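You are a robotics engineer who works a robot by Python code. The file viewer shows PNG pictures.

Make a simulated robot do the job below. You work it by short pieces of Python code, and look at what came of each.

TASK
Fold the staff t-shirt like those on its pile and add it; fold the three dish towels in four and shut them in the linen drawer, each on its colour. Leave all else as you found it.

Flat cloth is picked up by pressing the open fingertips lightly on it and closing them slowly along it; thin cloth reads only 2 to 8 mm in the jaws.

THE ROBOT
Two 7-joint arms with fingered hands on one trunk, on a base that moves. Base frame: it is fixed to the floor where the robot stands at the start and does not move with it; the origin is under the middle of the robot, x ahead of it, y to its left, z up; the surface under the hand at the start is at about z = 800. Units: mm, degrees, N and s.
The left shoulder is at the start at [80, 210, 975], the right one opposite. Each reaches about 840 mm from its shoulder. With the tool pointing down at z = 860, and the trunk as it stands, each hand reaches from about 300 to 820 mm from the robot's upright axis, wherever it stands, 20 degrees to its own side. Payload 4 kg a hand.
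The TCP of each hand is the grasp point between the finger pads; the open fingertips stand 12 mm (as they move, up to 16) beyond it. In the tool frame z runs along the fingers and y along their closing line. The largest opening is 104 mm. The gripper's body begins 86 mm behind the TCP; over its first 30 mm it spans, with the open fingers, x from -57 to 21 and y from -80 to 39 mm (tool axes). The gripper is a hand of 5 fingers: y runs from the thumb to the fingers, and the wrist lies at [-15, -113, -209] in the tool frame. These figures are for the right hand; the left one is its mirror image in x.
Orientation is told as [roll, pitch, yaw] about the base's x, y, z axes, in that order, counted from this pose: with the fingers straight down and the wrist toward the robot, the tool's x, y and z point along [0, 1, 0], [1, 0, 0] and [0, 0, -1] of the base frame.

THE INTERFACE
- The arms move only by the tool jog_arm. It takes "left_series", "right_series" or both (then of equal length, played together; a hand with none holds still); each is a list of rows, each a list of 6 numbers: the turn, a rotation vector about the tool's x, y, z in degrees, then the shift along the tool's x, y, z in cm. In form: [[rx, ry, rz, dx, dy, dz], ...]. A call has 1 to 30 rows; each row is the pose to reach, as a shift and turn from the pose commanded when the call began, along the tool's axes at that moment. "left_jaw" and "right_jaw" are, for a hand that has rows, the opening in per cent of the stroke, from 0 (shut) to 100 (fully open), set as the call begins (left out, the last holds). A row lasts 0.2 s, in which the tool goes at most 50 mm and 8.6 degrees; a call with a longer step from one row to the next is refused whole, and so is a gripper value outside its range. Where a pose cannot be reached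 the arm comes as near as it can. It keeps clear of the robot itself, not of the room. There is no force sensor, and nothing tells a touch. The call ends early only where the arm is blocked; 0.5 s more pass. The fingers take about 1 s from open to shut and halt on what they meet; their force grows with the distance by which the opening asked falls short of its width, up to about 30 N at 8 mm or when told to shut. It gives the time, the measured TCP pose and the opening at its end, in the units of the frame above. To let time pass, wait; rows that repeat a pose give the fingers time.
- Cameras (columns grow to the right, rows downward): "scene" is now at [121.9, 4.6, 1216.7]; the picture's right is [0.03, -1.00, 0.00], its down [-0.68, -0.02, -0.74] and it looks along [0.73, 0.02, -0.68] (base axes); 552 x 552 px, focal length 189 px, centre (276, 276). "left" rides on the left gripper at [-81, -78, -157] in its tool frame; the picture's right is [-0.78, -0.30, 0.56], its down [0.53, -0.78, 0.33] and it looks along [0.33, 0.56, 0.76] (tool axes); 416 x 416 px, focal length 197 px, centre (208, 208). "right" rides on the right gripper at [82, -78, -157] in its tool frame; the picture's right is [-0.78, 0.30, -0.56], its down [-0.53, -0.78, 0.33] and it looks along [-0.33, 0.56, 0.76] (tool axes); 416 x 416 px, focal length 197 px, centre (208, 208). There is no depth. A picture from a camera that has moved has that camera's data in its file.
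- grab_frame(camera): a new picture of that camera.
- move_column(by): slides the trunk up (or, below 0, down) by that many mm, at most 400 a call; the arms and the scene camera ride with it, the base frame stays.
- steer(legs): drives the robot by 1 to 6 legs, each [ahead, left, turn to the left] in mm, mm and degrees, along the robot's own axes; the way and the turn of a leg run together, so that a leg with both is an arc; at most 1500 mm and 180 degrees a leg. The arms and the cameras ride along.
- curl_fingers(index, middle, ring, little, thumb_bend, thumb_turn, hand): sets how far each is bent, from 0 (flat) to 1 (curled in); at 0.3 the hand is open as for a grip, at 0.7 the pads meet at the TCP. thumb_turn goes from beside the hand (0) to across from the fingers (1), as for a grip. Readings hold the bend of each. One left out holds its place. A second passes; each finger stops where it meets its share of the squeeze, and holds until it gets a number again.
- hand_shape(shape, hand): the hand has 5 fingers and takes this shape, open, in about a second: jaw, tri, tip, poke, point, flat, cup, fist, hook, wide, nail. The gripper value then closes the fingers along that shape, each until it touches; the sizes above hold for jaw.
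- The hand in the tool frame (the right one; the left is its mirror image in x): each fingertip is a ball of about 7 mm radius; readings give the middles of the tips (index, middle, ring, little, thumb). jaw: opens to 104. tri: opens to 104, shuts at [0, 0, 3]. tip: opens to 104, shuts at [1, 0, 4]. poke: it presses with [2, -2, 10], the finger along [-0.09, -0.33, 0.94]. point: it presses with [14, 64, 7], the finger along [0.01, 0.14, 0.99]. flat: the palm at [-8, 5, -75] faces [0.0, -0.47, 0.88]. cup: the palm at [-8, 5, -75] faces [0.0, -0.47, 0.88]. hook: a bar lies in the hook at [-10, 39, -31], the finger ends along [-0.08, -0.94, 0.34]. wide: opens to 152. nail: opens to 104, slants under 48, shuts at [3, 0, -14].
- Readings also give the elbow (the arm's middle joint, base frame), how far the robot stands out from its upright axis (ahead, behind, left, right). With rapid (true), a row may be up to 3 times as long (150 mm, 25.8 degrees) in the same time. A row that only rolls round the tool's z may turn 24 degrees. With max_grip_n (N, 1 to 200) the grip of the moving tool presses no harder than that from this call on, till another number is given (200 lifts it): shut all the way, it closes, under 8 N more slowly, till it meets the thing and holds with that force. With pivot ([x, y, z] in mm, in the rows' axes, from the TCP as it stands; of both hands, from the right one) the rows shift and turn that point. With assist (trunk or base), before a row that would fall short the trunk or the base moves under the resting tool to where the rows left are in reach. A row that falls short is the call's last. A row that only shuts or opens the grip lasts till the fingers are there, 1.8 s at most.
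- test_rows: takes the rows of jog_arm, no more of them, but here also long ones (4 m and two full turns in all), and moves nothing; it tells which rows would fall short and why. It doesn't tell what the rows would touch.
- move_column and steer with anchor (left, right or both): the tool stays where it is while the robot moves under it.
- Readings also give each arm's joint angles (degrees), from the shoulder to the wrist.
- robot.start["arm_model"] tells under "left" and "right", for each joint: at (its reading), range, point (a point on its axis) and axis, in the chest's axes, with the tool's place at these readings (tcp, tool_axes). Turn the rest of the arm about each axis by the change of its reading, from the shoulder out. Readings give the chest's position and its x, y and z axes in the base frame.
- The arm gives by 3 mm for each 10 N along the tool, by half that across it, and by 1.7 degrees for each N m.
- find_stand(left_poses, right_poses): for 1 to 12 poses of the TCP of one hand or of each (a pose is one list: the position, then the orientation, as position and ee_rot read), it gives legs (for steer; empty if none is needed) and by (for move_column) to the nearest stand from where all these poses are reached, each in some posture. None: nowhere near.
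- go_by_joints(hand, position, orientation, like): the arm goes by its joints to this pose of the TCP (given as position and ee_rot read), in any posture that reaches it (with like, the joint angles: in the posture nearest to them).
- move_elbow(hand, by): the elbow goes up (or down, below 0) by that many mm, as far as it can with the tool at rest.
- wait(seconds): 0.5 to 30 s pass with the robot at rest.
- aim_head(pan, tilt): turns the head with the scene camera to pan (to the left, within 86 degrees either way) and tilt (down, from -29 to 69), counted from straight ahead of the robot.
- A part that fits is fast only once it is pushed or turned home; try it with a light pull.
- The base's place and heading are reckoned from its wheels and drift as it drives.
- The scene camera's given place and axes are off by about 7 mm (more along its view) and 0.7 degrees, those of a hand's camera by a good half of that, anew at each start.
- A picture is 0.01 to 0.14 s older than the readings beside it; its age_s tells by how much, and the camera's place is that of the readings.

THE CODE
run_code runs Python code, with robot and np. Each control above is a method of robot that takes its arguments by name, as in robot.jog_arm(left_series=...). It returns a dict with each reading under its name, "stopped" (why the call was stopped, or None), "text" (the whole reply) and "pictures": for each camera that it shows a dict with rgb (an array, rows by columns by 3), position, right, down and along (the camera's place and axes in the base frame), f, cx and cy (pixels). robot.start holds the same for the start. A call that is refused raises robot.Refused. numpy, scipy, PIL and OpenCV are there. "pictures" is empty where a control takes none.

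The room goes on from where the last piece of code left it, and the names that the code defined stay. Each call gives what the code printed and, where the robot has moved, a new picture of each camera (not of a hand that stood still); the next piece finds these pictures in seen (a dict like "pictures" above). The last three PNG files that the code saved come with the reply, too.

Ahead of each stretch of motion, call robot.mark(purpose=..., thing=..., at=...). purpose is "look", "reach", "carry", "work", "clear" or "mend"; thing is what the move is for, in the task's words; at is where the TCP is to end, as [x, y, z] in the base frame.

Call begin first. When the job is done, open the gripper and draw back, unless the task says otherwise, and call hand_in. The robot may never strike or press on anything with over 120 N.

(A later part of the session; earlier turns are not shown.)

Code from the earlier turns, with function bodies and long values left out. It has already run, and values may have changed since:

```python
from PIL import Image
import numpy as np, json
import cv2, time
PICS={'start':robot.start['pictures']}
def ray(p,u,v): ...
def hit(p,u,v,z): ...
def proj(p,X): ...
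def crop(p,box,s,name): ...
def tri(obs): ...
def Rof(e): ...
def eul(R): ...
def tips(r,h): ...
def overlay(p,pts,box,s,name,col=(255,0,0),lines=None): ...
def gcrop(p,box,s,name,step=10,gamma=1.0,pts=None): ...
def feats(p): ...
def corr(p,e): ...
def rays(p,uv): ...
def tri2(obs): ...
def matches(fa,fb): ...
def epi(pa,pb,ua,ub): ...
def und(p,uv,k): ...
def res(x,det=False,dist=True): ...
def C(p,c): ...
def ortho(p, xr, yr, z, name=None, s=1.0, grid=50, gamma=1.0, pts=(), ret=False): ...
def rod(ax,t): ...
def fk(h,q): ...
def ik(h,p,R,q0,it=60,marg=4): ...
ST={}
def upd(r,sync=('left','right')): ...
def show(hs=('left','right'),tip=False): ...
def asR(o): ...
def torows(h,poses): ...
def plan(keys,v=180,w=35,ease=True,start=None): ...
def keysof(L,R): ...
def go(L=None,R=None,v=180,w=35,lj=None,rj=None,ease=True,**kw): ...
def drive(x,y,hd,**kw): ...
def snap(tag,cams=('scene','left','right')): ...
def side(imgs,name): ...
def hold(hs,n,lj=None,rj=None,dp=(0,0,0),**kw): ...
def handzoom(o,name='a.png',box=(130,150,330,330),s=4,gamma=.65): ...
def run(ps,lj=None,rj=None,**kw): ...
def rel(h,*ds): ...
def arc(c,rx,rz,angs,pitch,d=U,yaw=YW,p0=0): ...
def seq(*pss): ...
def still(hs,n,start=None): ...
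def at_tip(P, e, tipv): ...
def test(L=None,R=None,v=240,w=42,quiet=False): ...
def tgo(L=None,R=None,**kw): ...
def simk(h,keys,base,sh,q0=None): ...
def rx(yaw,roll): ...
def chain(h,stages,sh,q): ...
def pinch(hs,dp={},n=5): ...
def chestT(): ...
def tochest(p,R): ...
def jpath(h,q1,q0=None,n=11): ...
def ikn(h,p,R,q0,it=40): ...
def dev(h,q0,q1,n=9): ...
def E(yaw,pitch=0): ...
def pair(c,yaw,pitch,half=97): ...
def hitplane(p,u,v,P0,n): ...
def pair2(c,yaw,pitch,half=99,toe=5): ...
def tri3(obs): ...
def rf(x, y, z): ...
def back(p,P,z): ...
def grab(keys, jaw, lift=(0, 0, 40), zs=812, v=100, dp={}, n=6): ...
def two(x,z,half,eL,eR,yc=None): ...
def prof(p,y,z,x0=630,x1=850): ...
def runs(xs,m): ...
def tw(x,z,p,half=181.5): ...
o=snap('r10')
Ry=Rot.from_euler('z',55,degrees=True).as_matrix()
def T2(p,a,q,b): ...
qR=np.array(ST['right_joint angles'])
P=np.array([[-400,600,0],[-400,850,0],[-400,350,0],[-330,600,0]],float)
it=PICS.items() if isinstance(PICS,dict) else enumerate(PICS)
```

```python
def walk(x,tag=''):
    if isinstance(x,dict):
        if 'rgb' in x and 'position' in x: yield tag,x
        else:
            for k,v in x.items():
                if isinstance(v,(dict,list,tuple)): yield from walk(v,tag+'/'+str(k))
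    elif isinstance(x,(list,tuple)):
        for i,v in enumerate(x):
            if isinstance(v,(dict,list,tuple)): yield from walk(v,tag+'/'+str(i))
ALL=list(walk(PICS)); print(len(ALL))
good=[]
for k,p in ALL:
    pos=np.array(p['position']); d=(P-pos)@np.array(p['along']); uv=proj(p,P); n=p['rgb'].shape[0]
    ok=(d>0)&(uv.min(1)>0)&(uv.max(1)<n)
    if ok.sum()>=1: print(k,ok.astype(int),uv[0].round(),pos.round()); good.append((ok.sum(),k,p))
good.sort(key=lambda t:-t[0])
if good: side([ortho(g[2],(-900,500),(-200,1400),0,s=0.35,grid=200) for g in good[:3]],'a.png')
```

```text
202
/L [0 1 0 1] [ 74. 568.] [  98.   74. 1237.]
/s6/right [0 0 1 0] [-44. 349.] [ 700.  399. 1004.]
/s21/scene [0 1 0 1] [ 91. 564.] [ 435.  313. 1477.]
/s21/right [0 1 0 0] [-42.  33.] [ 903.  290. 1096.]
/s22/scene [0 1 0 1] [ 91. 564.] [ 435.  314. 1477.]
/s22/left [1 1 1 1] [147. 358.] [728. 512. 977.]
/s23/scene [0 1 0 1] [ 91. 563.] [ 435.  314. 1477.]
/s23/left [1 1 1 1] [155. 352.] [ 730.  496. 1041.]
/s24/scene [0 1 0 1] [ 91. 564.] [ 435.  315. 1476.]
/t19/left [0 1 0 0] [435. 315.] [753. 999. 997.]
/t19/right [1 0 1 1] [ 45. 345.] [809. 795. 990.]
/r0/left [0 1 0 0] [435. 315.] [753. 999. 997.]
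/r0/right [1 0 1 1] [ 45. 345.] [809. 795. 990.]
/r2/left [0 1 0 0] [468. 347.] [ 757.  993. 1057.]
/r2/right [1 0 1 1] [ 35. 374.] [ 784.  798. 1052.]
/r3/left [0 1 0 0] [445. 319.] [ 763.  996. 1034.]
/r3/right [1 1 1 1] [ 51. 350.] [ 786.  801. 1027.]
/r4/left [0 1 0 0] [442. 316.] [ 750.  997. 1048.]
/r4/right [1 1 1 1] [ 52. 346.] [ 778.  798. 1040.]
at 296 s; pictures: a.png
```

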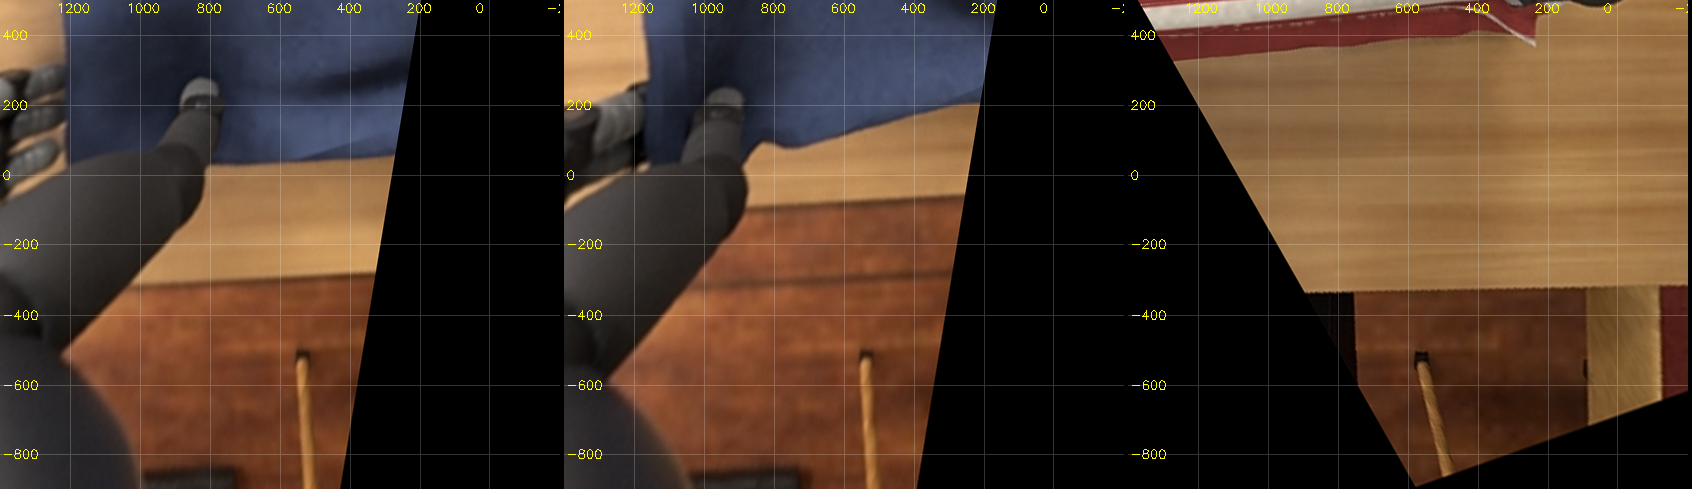

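```python
D=dict(ALL)
side([cv2.resize(D[k]['rgb'],None,fx=1.3,fy=1.3,interpolation=cv2.INTER_CUBIC) for k in ('/s22/left','/s23/left','/r4/right')],'a.png')
side([cv2.resize(D[k]['rgb'],None,fx=1.4,fy=1.4,interpolation=cv2.INTER_CUBIC) for k in ('/L','/s22/scene')],'b.png')
print([k for k,p in ALL if k.count('/')==1])
```

```text
['/L']
at 296 s; pictures: a.png, b.png
```

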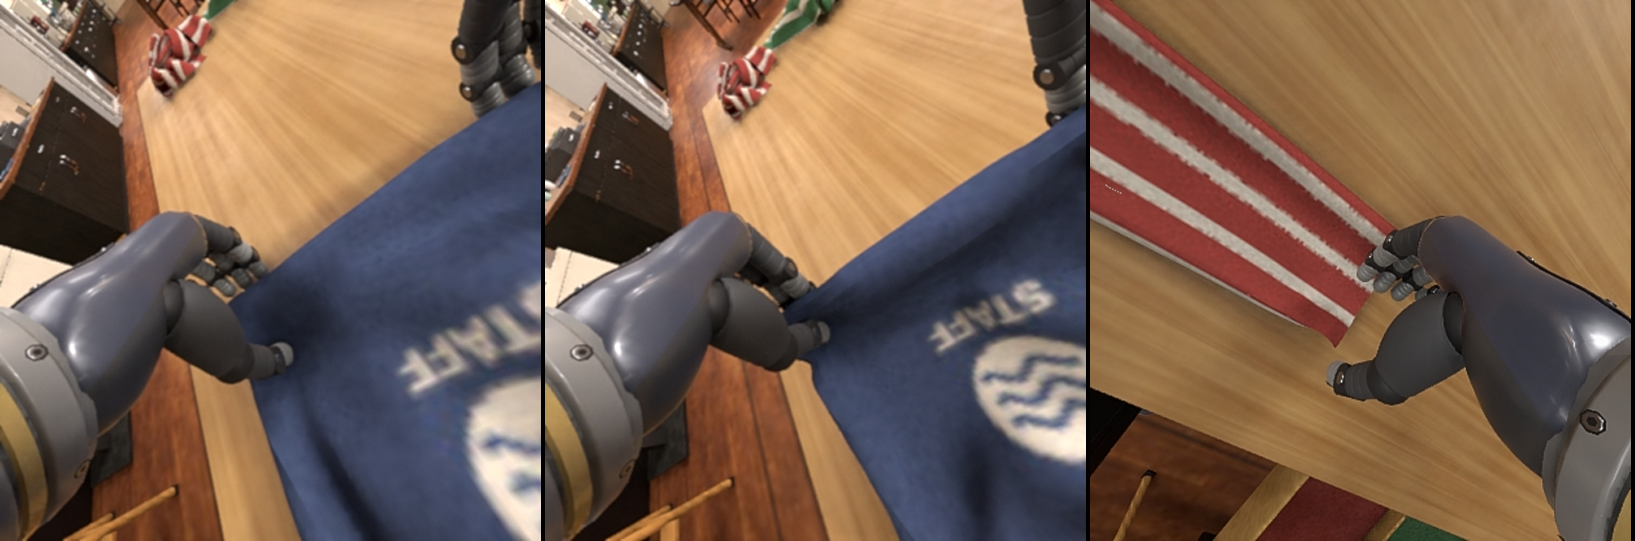

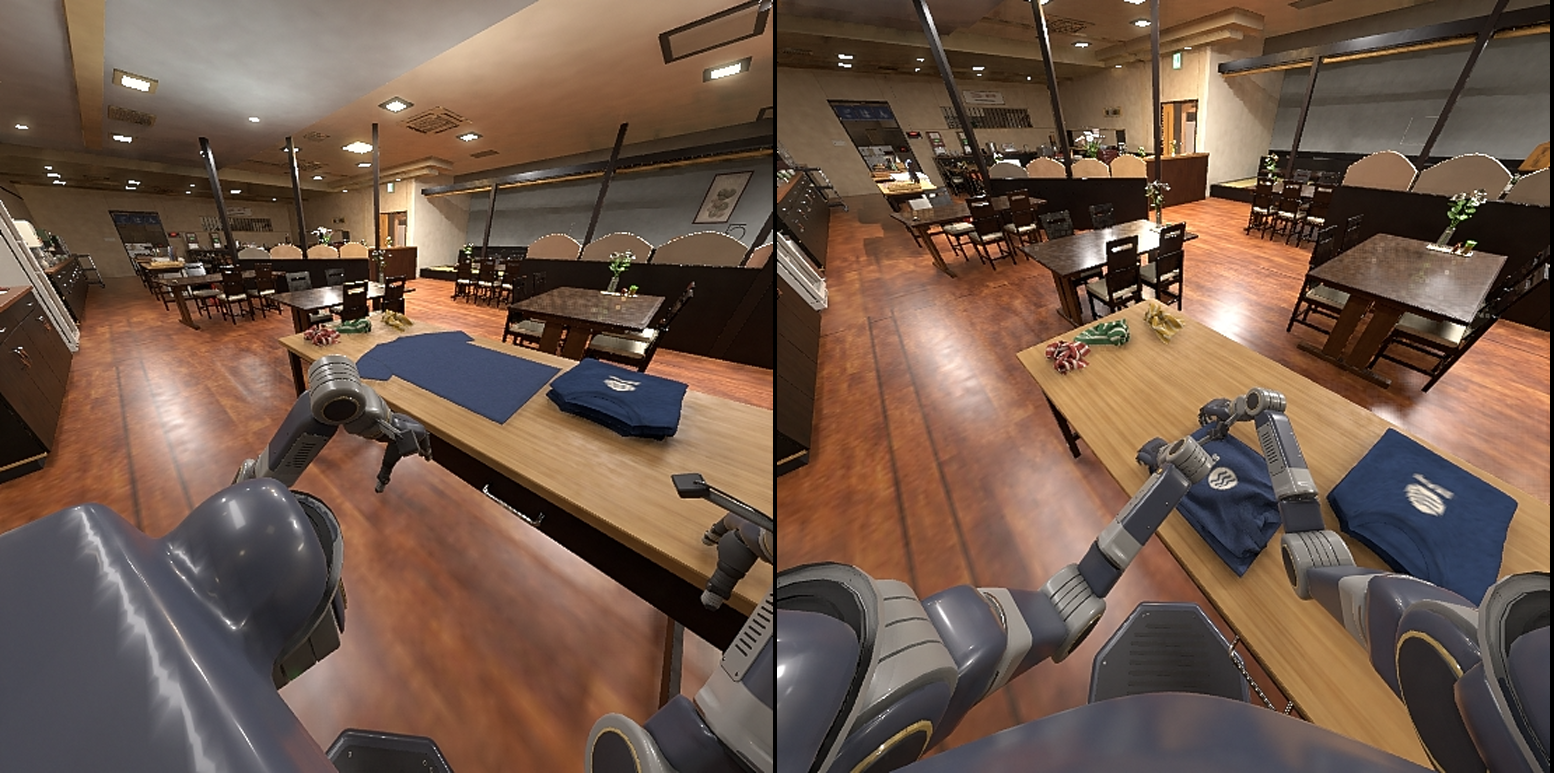

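```python
robot.mark(purpose='carry',thing='red dish towel',at=[310,440,930])
drive(-80,600,1.9)
show(['left','right'])
o=snap('r11')
ortho(o['scene'],(150,700),(-300,700),677,'a.png',s=1.4)
gcrop(o['scene'],(240,250,520,470),4,'b.png')
```

```text
left pos [340.1, 903.0, 951.9] cmd [340.1, 903.0, 951.9] rot [0.1, -12.1, 2.3] gap 50.9 elb [18.2, 808.4, 901.8] q [-1.6, 8.3, 27.9, 128.8, 16.2, -90.7, -20.0]
right pos [425.9, 580.7, 1060.6] cmd [425.9, 580.7, 1060.6] rot [0.1, -12.2, 55.3] gap 0.0 elb [216.0, 327.5, 999.8] q [17.3, 50.6, -30.8, 101.6, 52.6, -93.2, -11.1]
t 299.0 base [-81.5, 602.7, 1.8] chest [-79.6, 604.7, 1202.7]
at 299 s; pictures: scene, right, left, a.png, b.png
```

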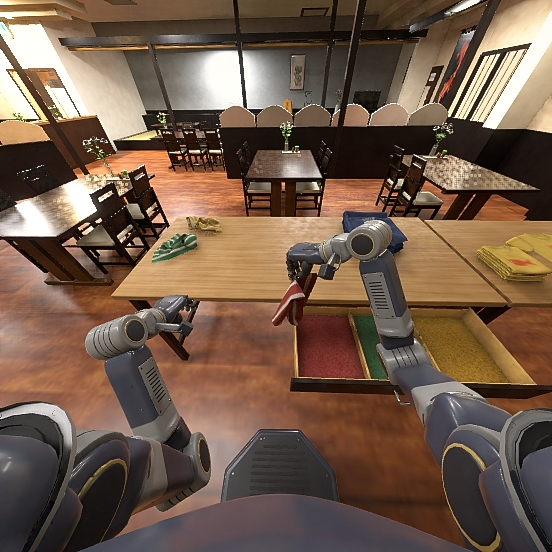

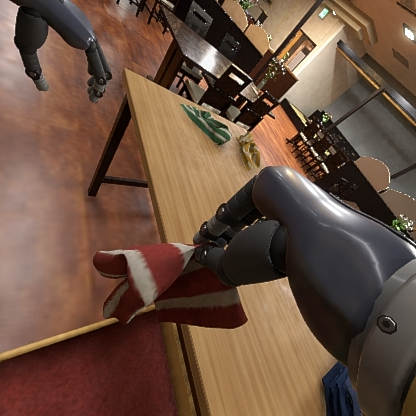

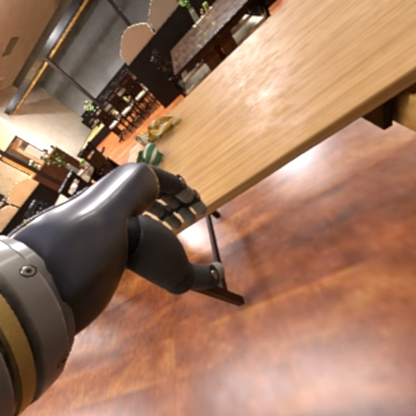

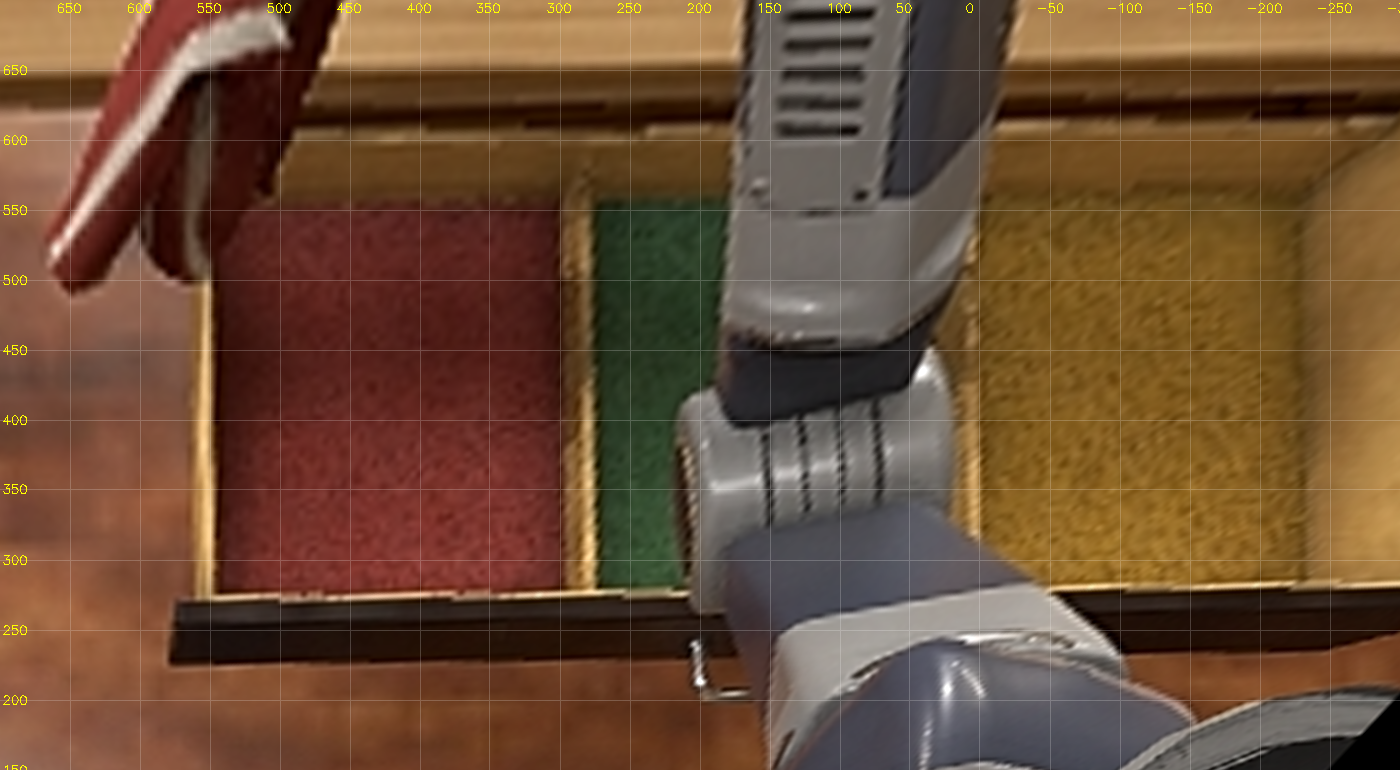

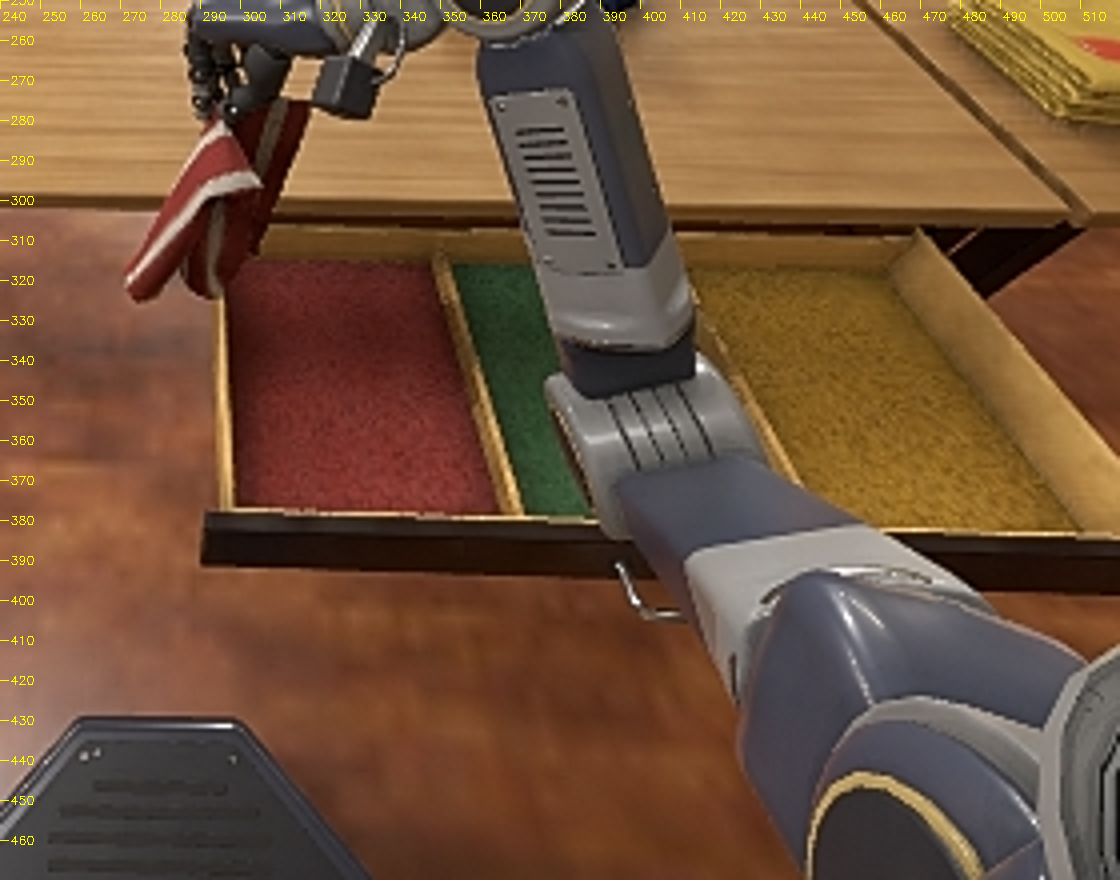

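```python
robot.mark(purpose='carry',thing='red dish towel',at=[305,424,905])
tgo(None,[([380,500,1020],E(28,-12)),([325,430,975],E(4,-12)),([312,424,905],E(2,-12))],v=[160,130,80],w=40)
show(['right'])
o=snap('r12')
gcrop(o['scene'],(280,290,400,400),8,'a.png',gamma=0.8)
Image.fromarray(o['right']['rgb']).resize((832,832),Image.BICUBIC).save('b.png')
```

```text
right pos [311.7, 424.6, 905.4] cmd [312.0, 424.0, 905.0] rot [-0.2, -11.9, 2.1] gap 0.0 elb [-92.3, 454.3, 923.2] q [36.9, -18.4, -32.0, 135.4, -1.6, -71.2, -11.2]
t 302.6 base [-81.5, 602.7, 1.8] chest [-80.8, 604.9, 1202.4]
at 303 s; pictures: scene, right, a.png, b.png
```

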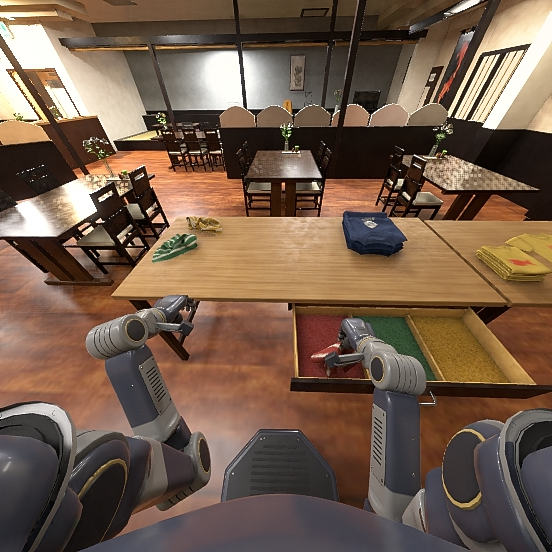

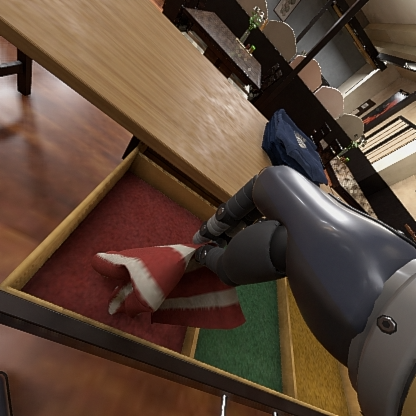

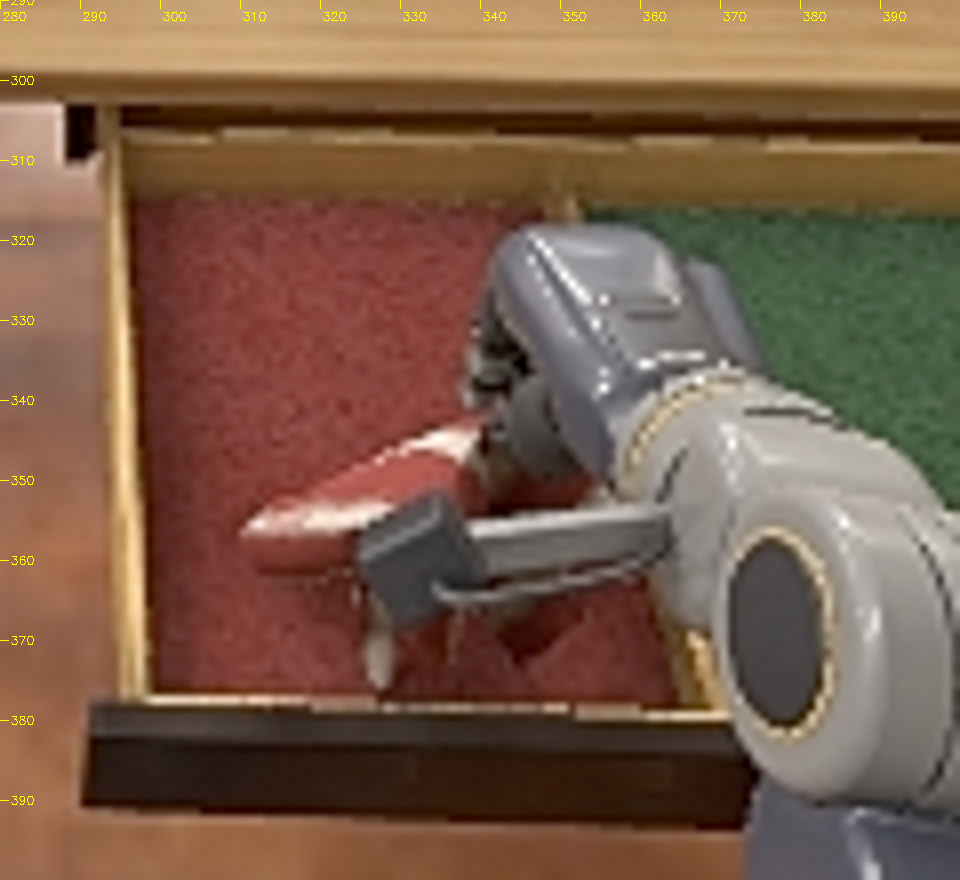

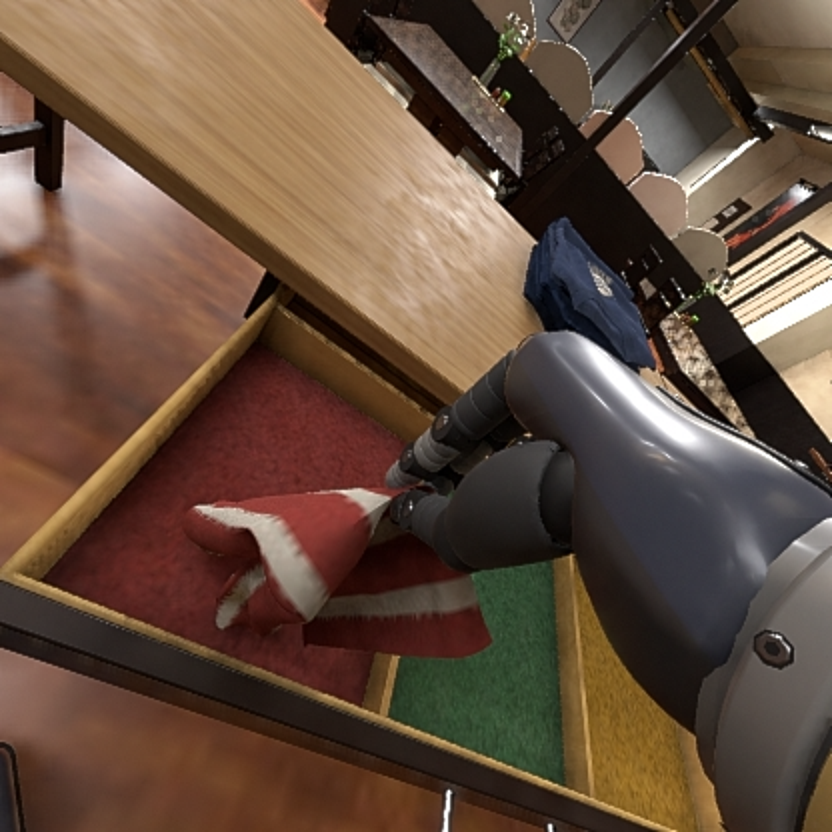

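```python
robot.mark(purpose='carry',thing='red dish towel',at=[492,430,702])
tgo(None,[([303,424,882],E(2,-11)),([345,425,850],E(2,-9)),([425,428,782],E(2,-6)),([478,430,725],E(2,-5)),([492,430,702],E(2,-5))],v=[60,90,110,90,50],w=30)
show(['right'])
o=snap('r13')
gcrop(o['scene'],(280,280,400,400),8,'a.png',gamma=0.8)
Image.fromarray(o['right']['rgb']).resize((832,832),Image.BICUBIC).save('b.png')
```

```text
right pos [492.5, 429.2, 702.5] cmd [492.0, 430.0, 702.0] rot [0.0, -5.1, 1.8] gap 0.0 elb [66.9, 356.4, 912.3] q [25.1, 16.6, -35.0, 70.7, 1.7, -42.9, 11.4]
t 306.9 base [-81.5, 602.7, 1.8] chest [-78.7, 604.2, 1202.0]
at 307 s; pictures: scene, right, a.png, b.png
```

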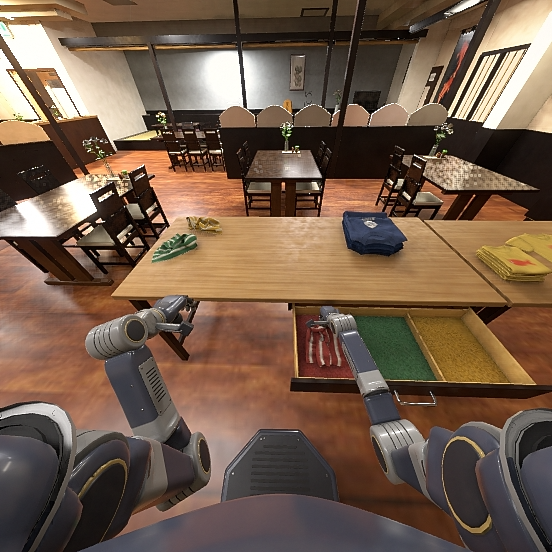

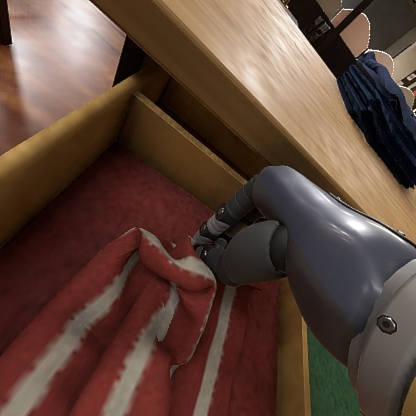

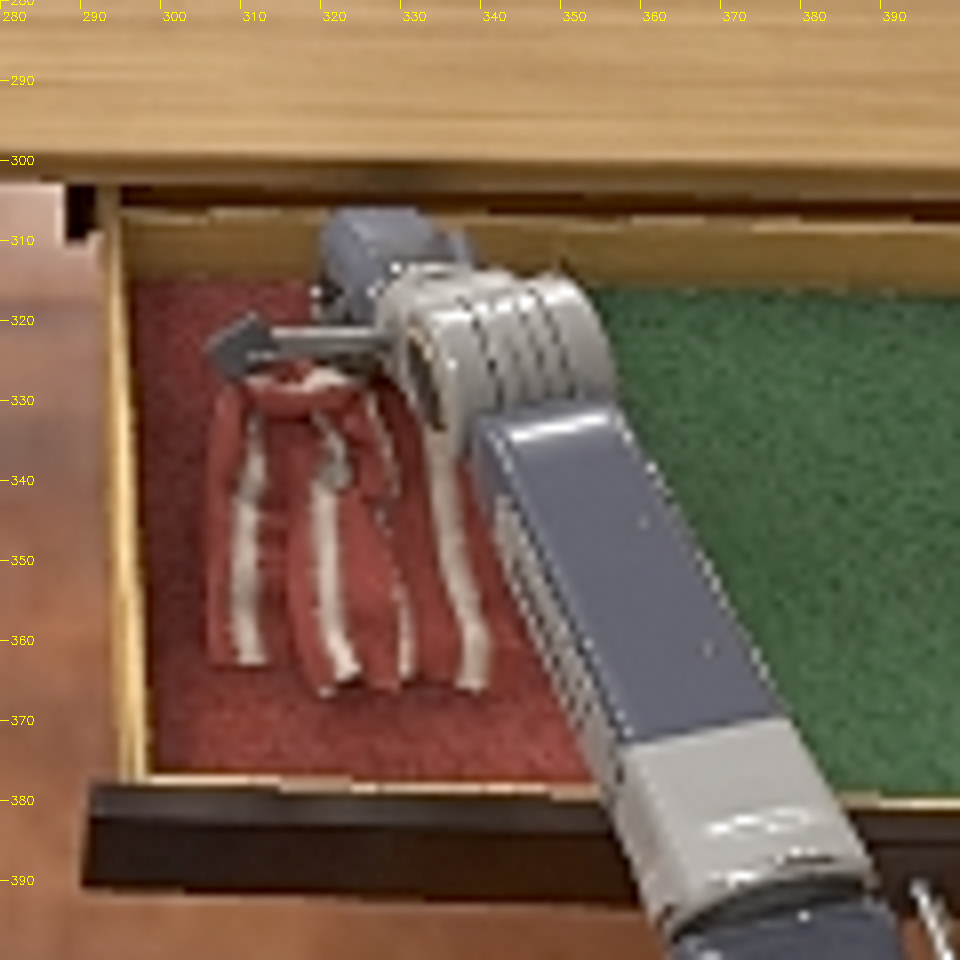

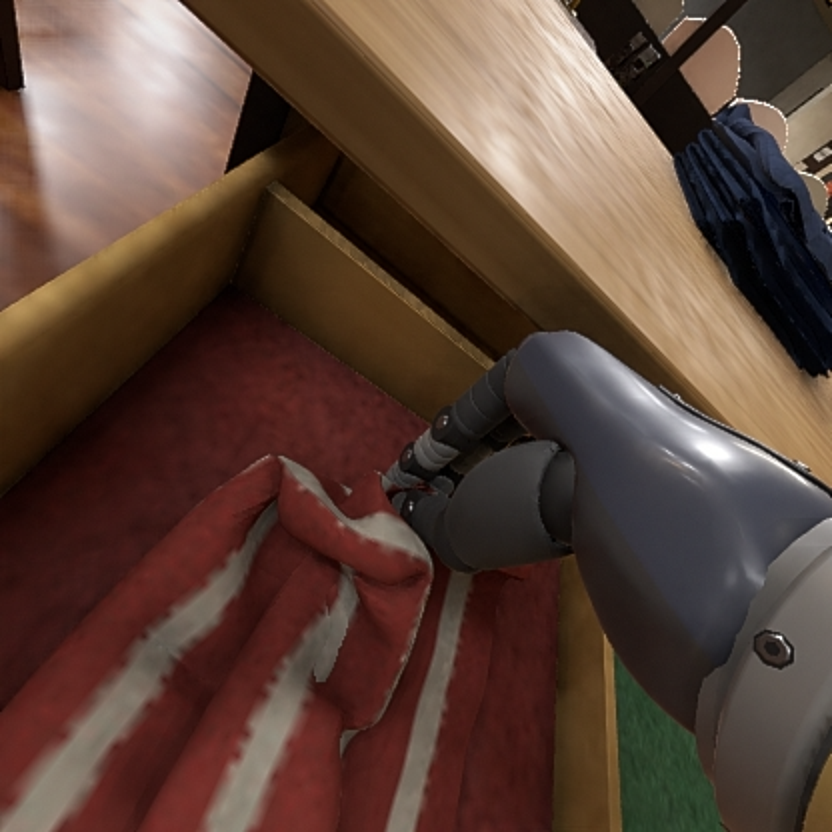

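```python
robot.mark(purpose='clear',thing='red dish towel',at=[440,400,830])
hold(('right',),3,rj=45,dp=(6,0,3))
tgo(None,[([496,430,745],E(2,-6)),([465,405,810],E(2,-3)),([440,370,850],E(2,0))],v=[60,120,120],w=30)
show(['right'])
o=snap('r14')
side([ortho(o[c],(230,580),(270,580),682,s=2.4,gamma=0.7) for c in ('scene','right')],'a.png')
Image.fromarray((255*(o['right']['rgb']/255)**0.7).astype(np.uint8)).resize((832,832),Image.BICUBIC).save('b.png')
```

```text
right pos [439.9, 369.4, 848.3] cmd [440.0, 370.0, 850.0] rot [0.0, -0.1, 1.8] gap 47.4 elb [64.7, 341.6, 914.5] q [36.3, 18.3, -32.0, 100.1, 11.4, -78.1, -1.1]
t 310.2 base [-81.5, 602.7, 1.8] chest [-78.6, 603.9, 1202.4]
at 310 s; pictures: scene, right, a.png, b.png
```

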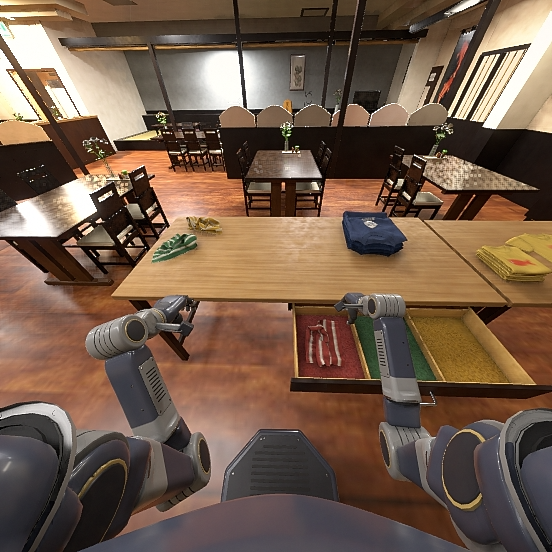

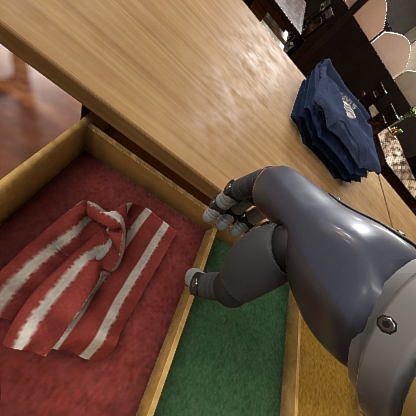

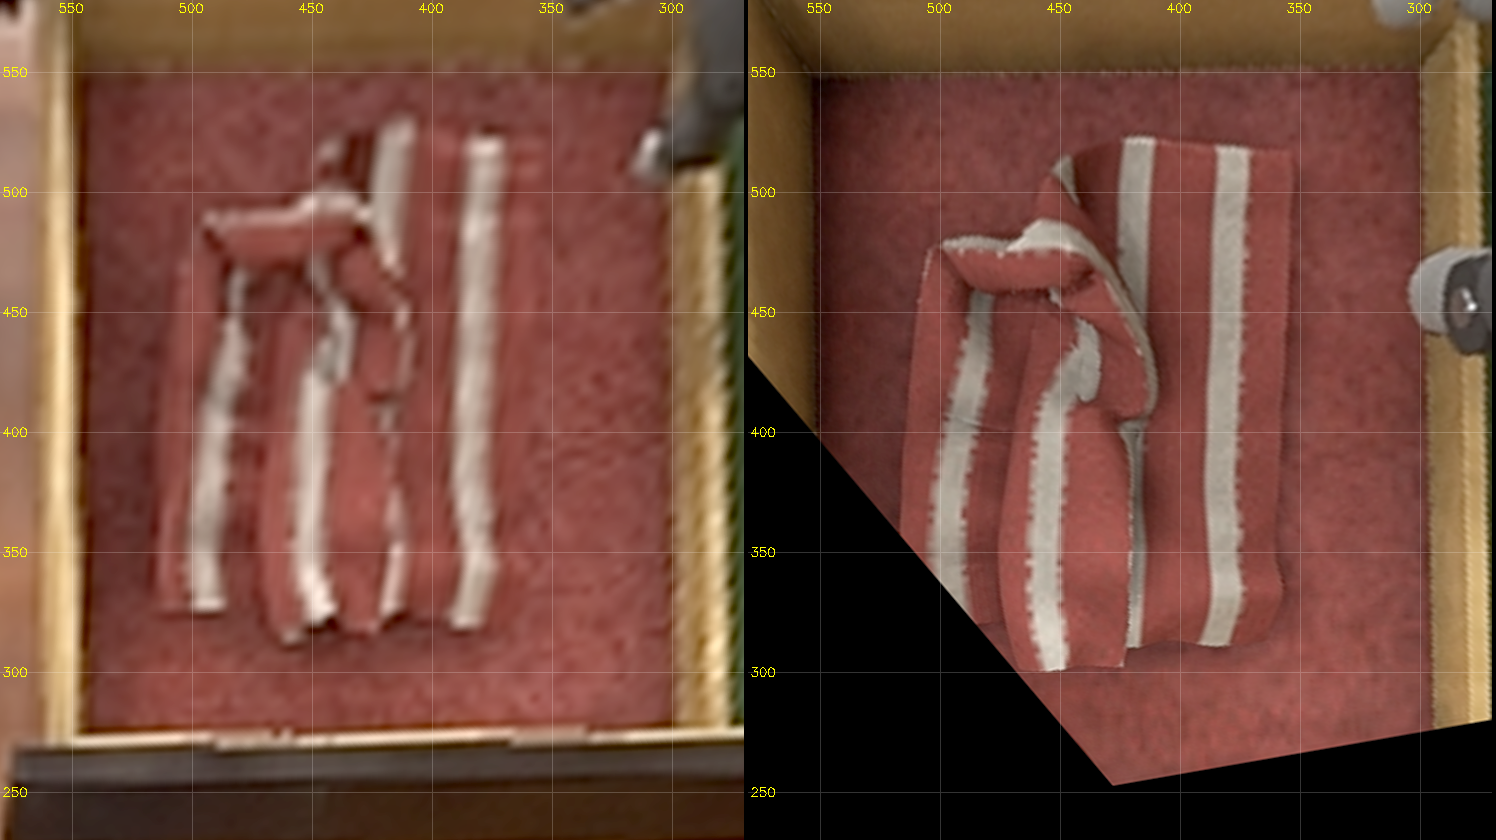

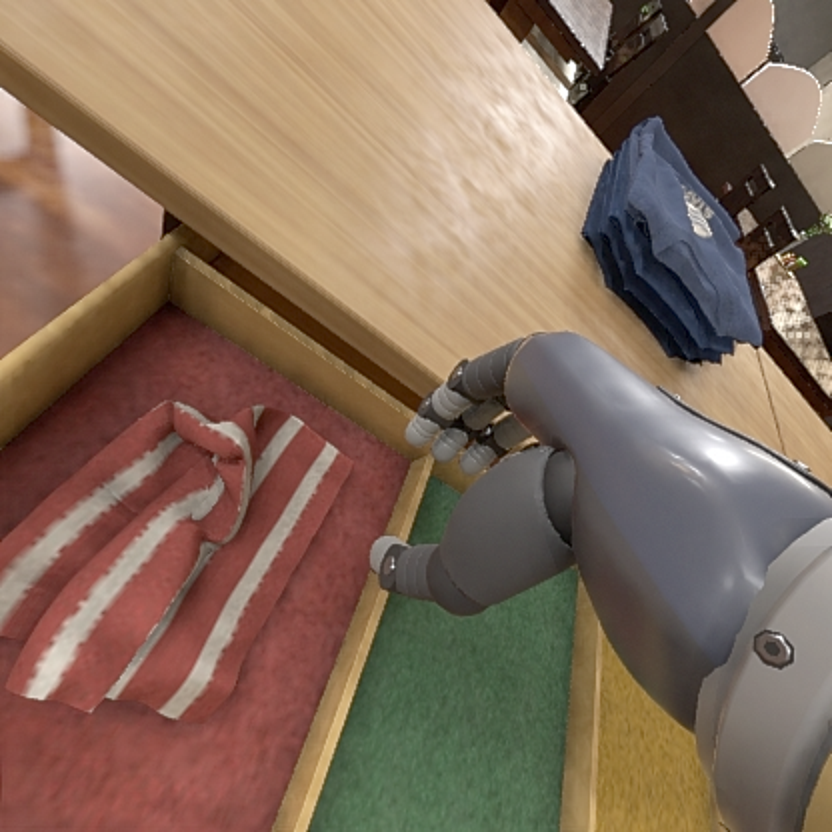

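```python
def uvof(p,x,y,z=682): return proj(p,np.array([[x,y,z]],float))[0]
F={'flap stripe2 end':((320,447),(301,453)),'flap corner':((316,424),(303,424)),'C22 near':((318,386),(311,385)),'C22 far':((522,377),(519,378)),'C62 far':((529,413),(522,417)),'bottom near':((326,493),(321,492)),'far-left corner':((489,493),(478,498)),'knot':((497,440),(483,453)),'kink':((411,419),(403,419)),'blob':((425,440),(414,440)),'back-left floor':((553,548),(549,553))}
for n,(a,b) in F.items():
    P_,e=T2(o['scene'],uvof(o['scene'],*a),o['right'],uvof(o['right'],*b)); print(n,P_.round(),round(e,1))
side([ortho(o[c],(280,560),(330,540),705,s=3.4,gamma=0.7,grid=25) for c in ('scene','right')],'a.png')
print(o['right']['position'],o['scene']['position'])
```

```text
flap stripe2 end [307. 453. 714.] 1.9
flap corner [308. 427. 703.] 4.0
C22 near [313. 389. 695.] 2.4
C22 far [511. 382. 699.] 0.9
C62 far [507. 421. 714.] 2.6
bottom near [323. 493. 688.] 3.5
far-left corner [471. 496. 707.] 5.6
knot [462. 452. 738.] 1.5
kink [401. 422. 700.] 3.4
blob [412. 443. 705.] 5.7
back-left floor [543. 549. 695.] 2.4
[ 361.43260161  445.99650867 1004.12279074] [  29.11058023  613.81619863 1453.94111854]
at 310 s; pictures: a.png
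```

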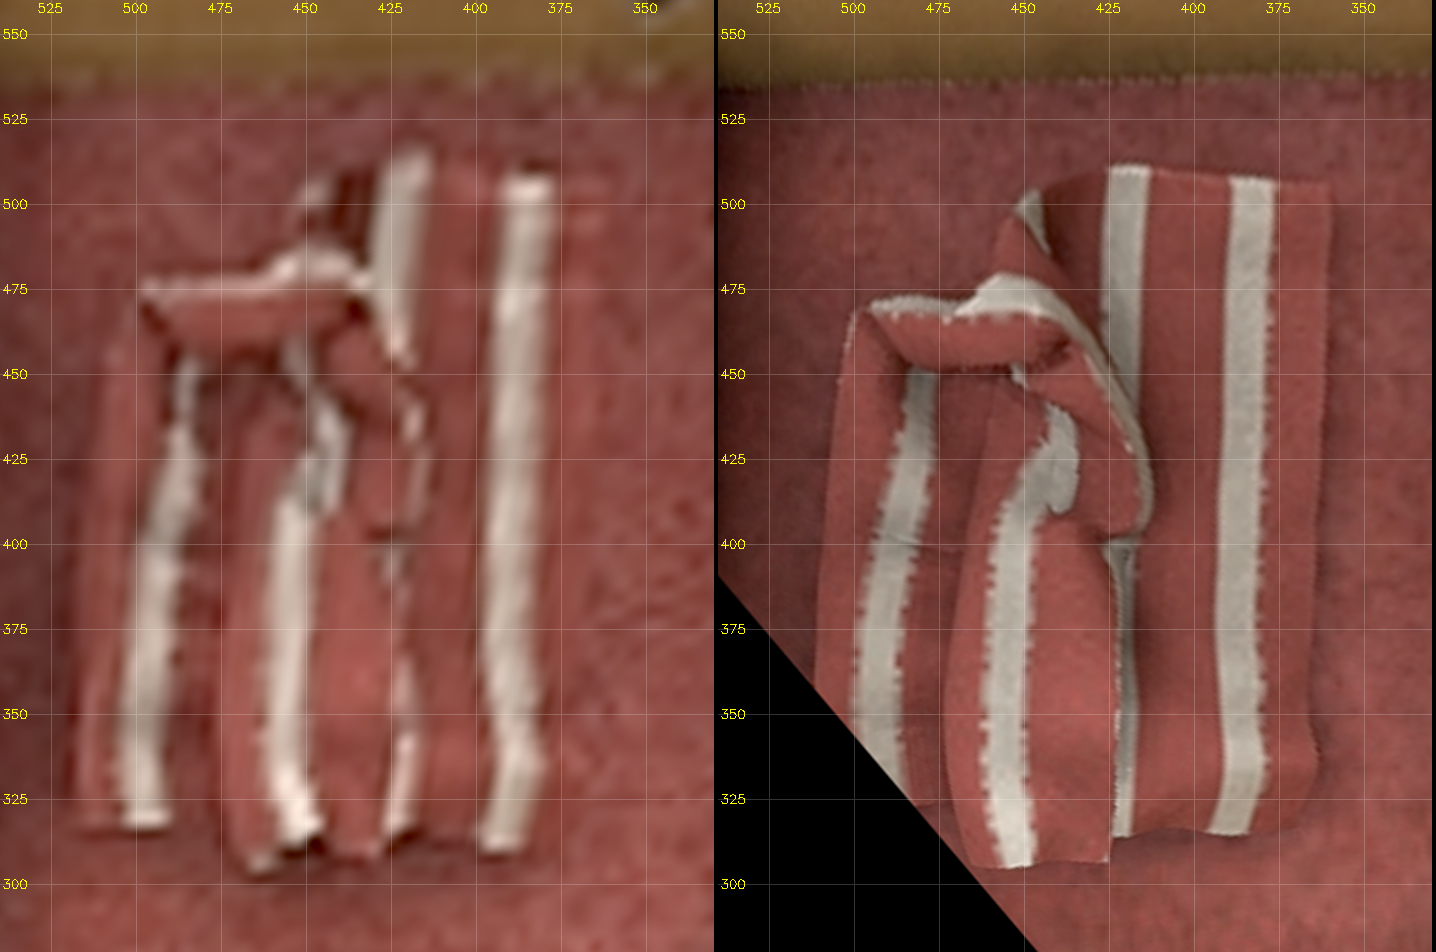

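```python
robot.mark(purpose='mend',thing='red dish towel',at=[333,433,707])
K=[([385,400,820],E(45,0)),([338,428,770],E(88,0)),([333,432,730],E(90,0)),([333,432,707],E(90,0))]
ok=test(None,K+[([333,462,748],E(90,0)),([333,500,712],E(90,3))])
if ok:
    go(None,K,v=[140,120,80,40],w=55,rj=26)
    show(['right'])
    o=snap('r15')
    Image.fromarray((255*(o['right']['rgb'][130:400,80:350]/255)**0.7).astype(np.uint8)).resize((810,810),Image.BICUBIC).save('b.png')
    print(ST['right_fingertips'])
```

```text
17 rows: every row is in reach
right pos [333.7, 432.6, 708.0] cmd [333.0, 432.0, 707.0] rot [0.3, 0.1, 89.9] gap 26.8 elb [45.8, 339.6, 912.2] q [45.0, 16.5, -40.4, 74.8, 47.3, -90.8, -95.0]
t 314.3 base [-81.5, 602.7, 1.8] chest [-78.6, 603.9, 1202.1]
[[6.6, 20.4, 4.0], [-11.1, 21.1, 4.1], [-27.1, 21.2, 0.3], [-43.3, 23.4, -11.4], [0.2, -20.1, 3.0]]
at 314 s; pictures: scene, right, b.png
```

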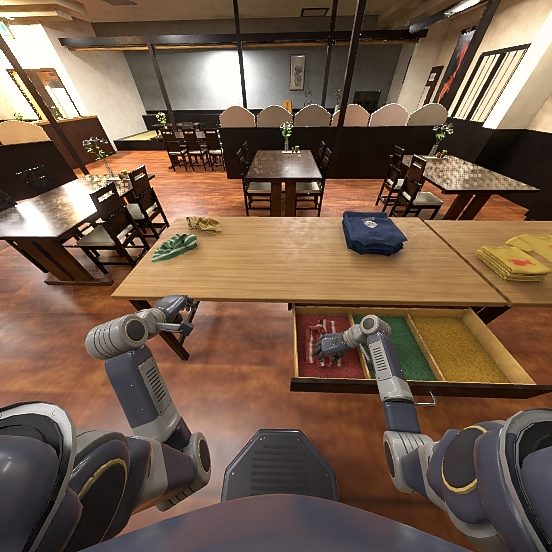

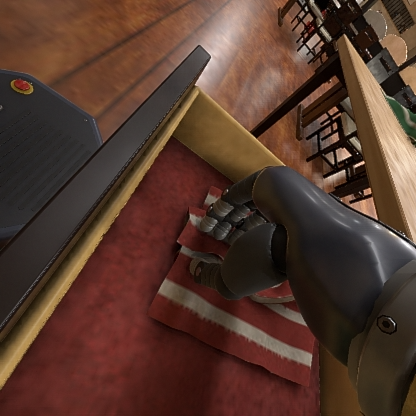

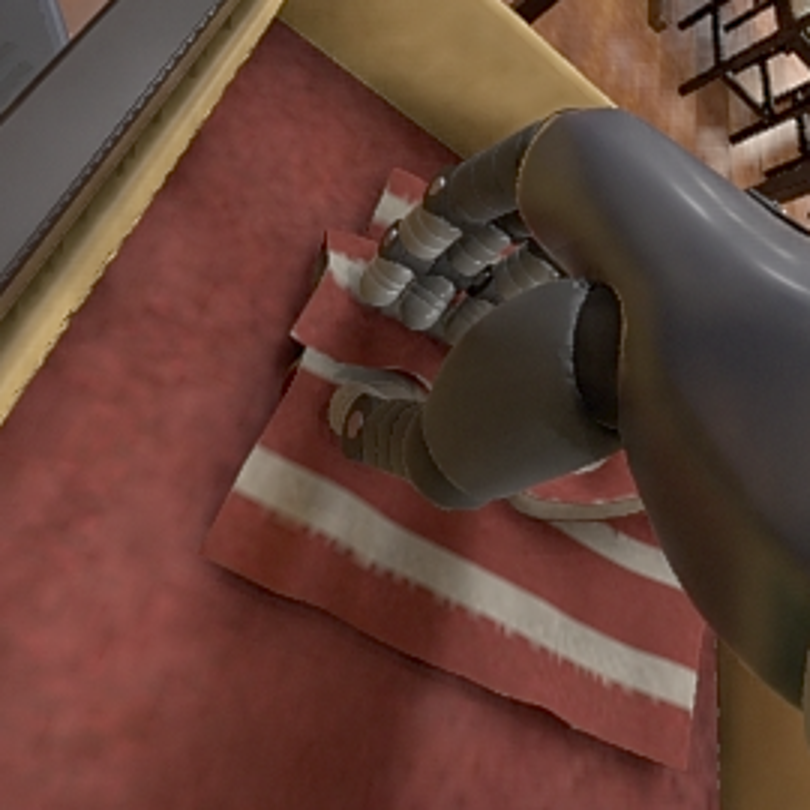

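```python
pinch(('right',),dp={'right':(0,3,-2)},n=4)
go(None,[([333,442,728],E(90,0)),([333,466,745],E(90,0))],v=70,rj=0,max_grip_n=30)
show(['right']); print(ST['right_fingertips'])
o=snap('r16')
Image.fromarray((255*(o['right']['rgb'][130:400,80:350]/255)**0.7).astype(np.uint8)).resize((810,810),Image.BICUBIC).save('b.png')
gcrop(o['scene'],(285,295,385,395),8,'a.png',gamma=0.7)
```

```text
right pos [331.8, 465.6, 746.4] cmd [333.0, 466.0, 745.0] rot [0.1, 0.2, 89.8] gap 0.0 elb [46.9, 342.4, 908.5] q [41.4, 15.9, -41.0, 83.0, 47.3, -93.3, -85.9]
t 317.0 base [-81.5, 602.7, 1.8] chest [-78.6, 604.0, 1202.1]
[[6.4, 2.6, 4.3], [-12.7, 3.3, 5.5], [-28.6, -0.1, 0.3], [-43.6, 1.0, -11.8], [-2.2, -0.2, 1.1]]
at 317 s; pictures: scene, right, b.png, a.png
```

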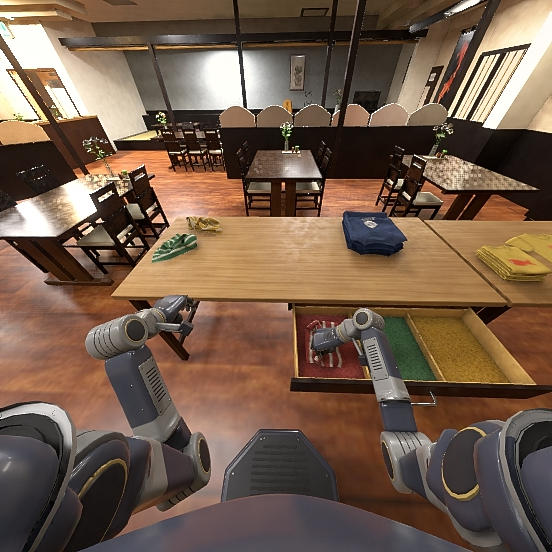

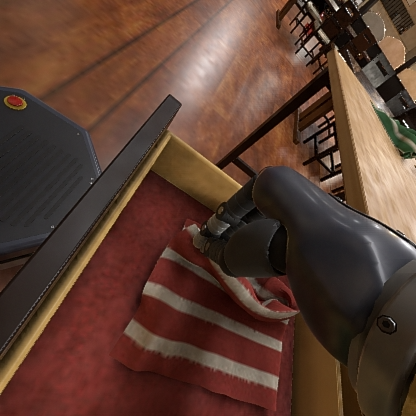

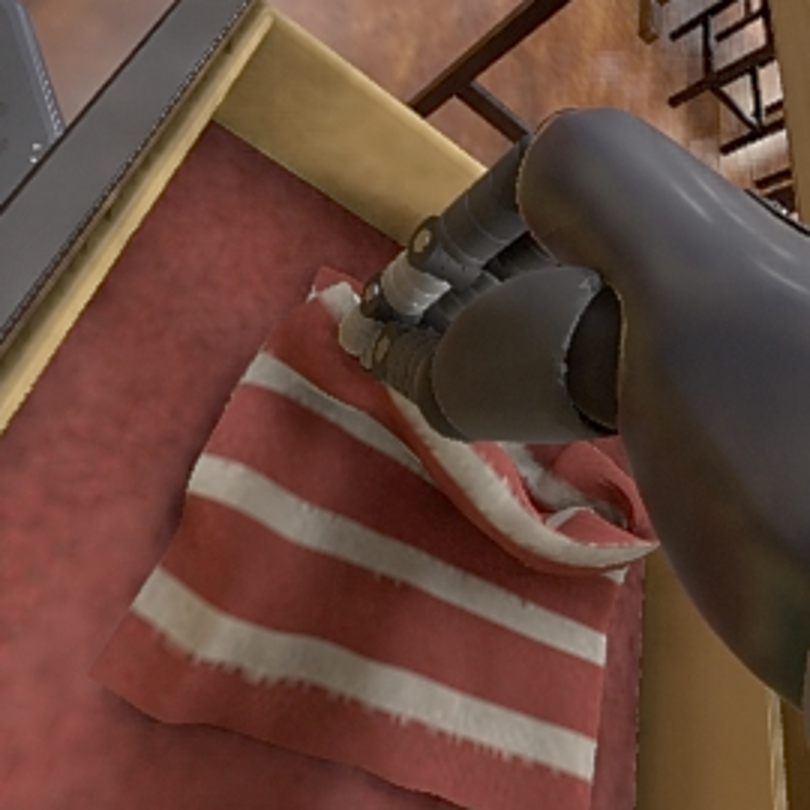

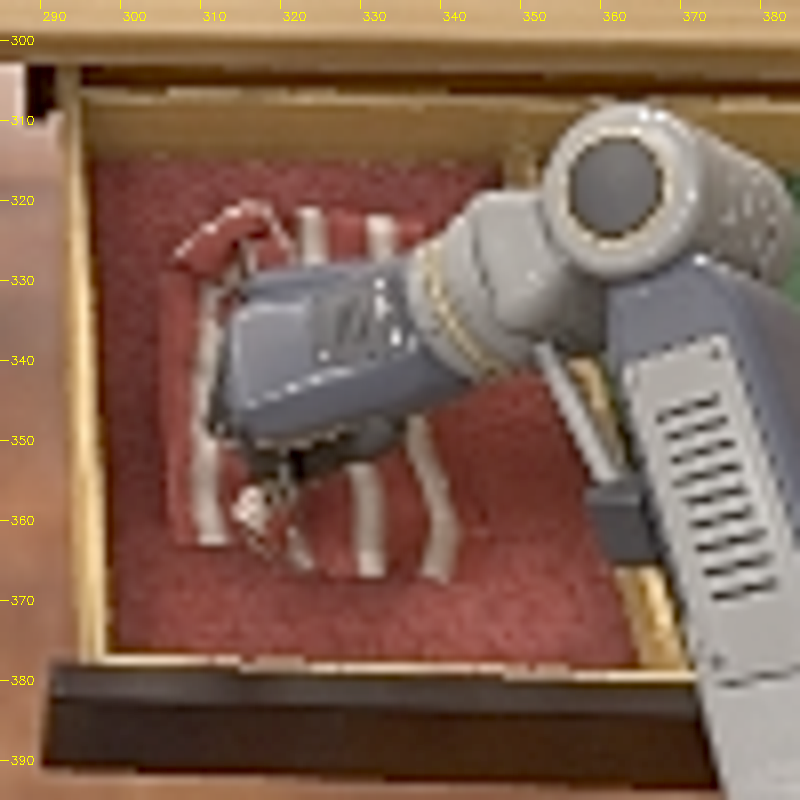

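```python
go(None,[([338,494,730],E(90,2)),([341,508,708],E(90,3))],v=60)
hold(('right',),3,rj=34,dp=(0,-3,4))
tgo(None,[([343,503,745],E(88,0)),([390,470,800],E(55,0)),([440,450,815],E(25,0))],v=[70,130,110],w=55)
show(['right'])
o=snap('r17')
side([ortho(o[c],(280,560),(330,550),700,s=3.2,gamma=0.7,grid=25) for c in ('scene','right')],'a.png')
Image.fromarray((255*(o['right']['rgb']/255)**0.7).astype(np.uint8)).resize((832,832),Image.BICUBIC).save('b.png')
```

```text
right pos [442.1, 450.0, 816.7] cmd [440.0, 450.0, 815.0] rot [0.2, 0.0, 25.2] gap 34.6 elb [68.3, 344.4, 912.3] q [32.0, 18.6, -35.8, 93.6, 22.4, -73.0, -17.3]
t 322.4 base [-81.5, 602.7, 1.8] chest [-80.7, 604.6, 1200.9]
at 322 s; pictures: scene, right, a.png, b.png
```

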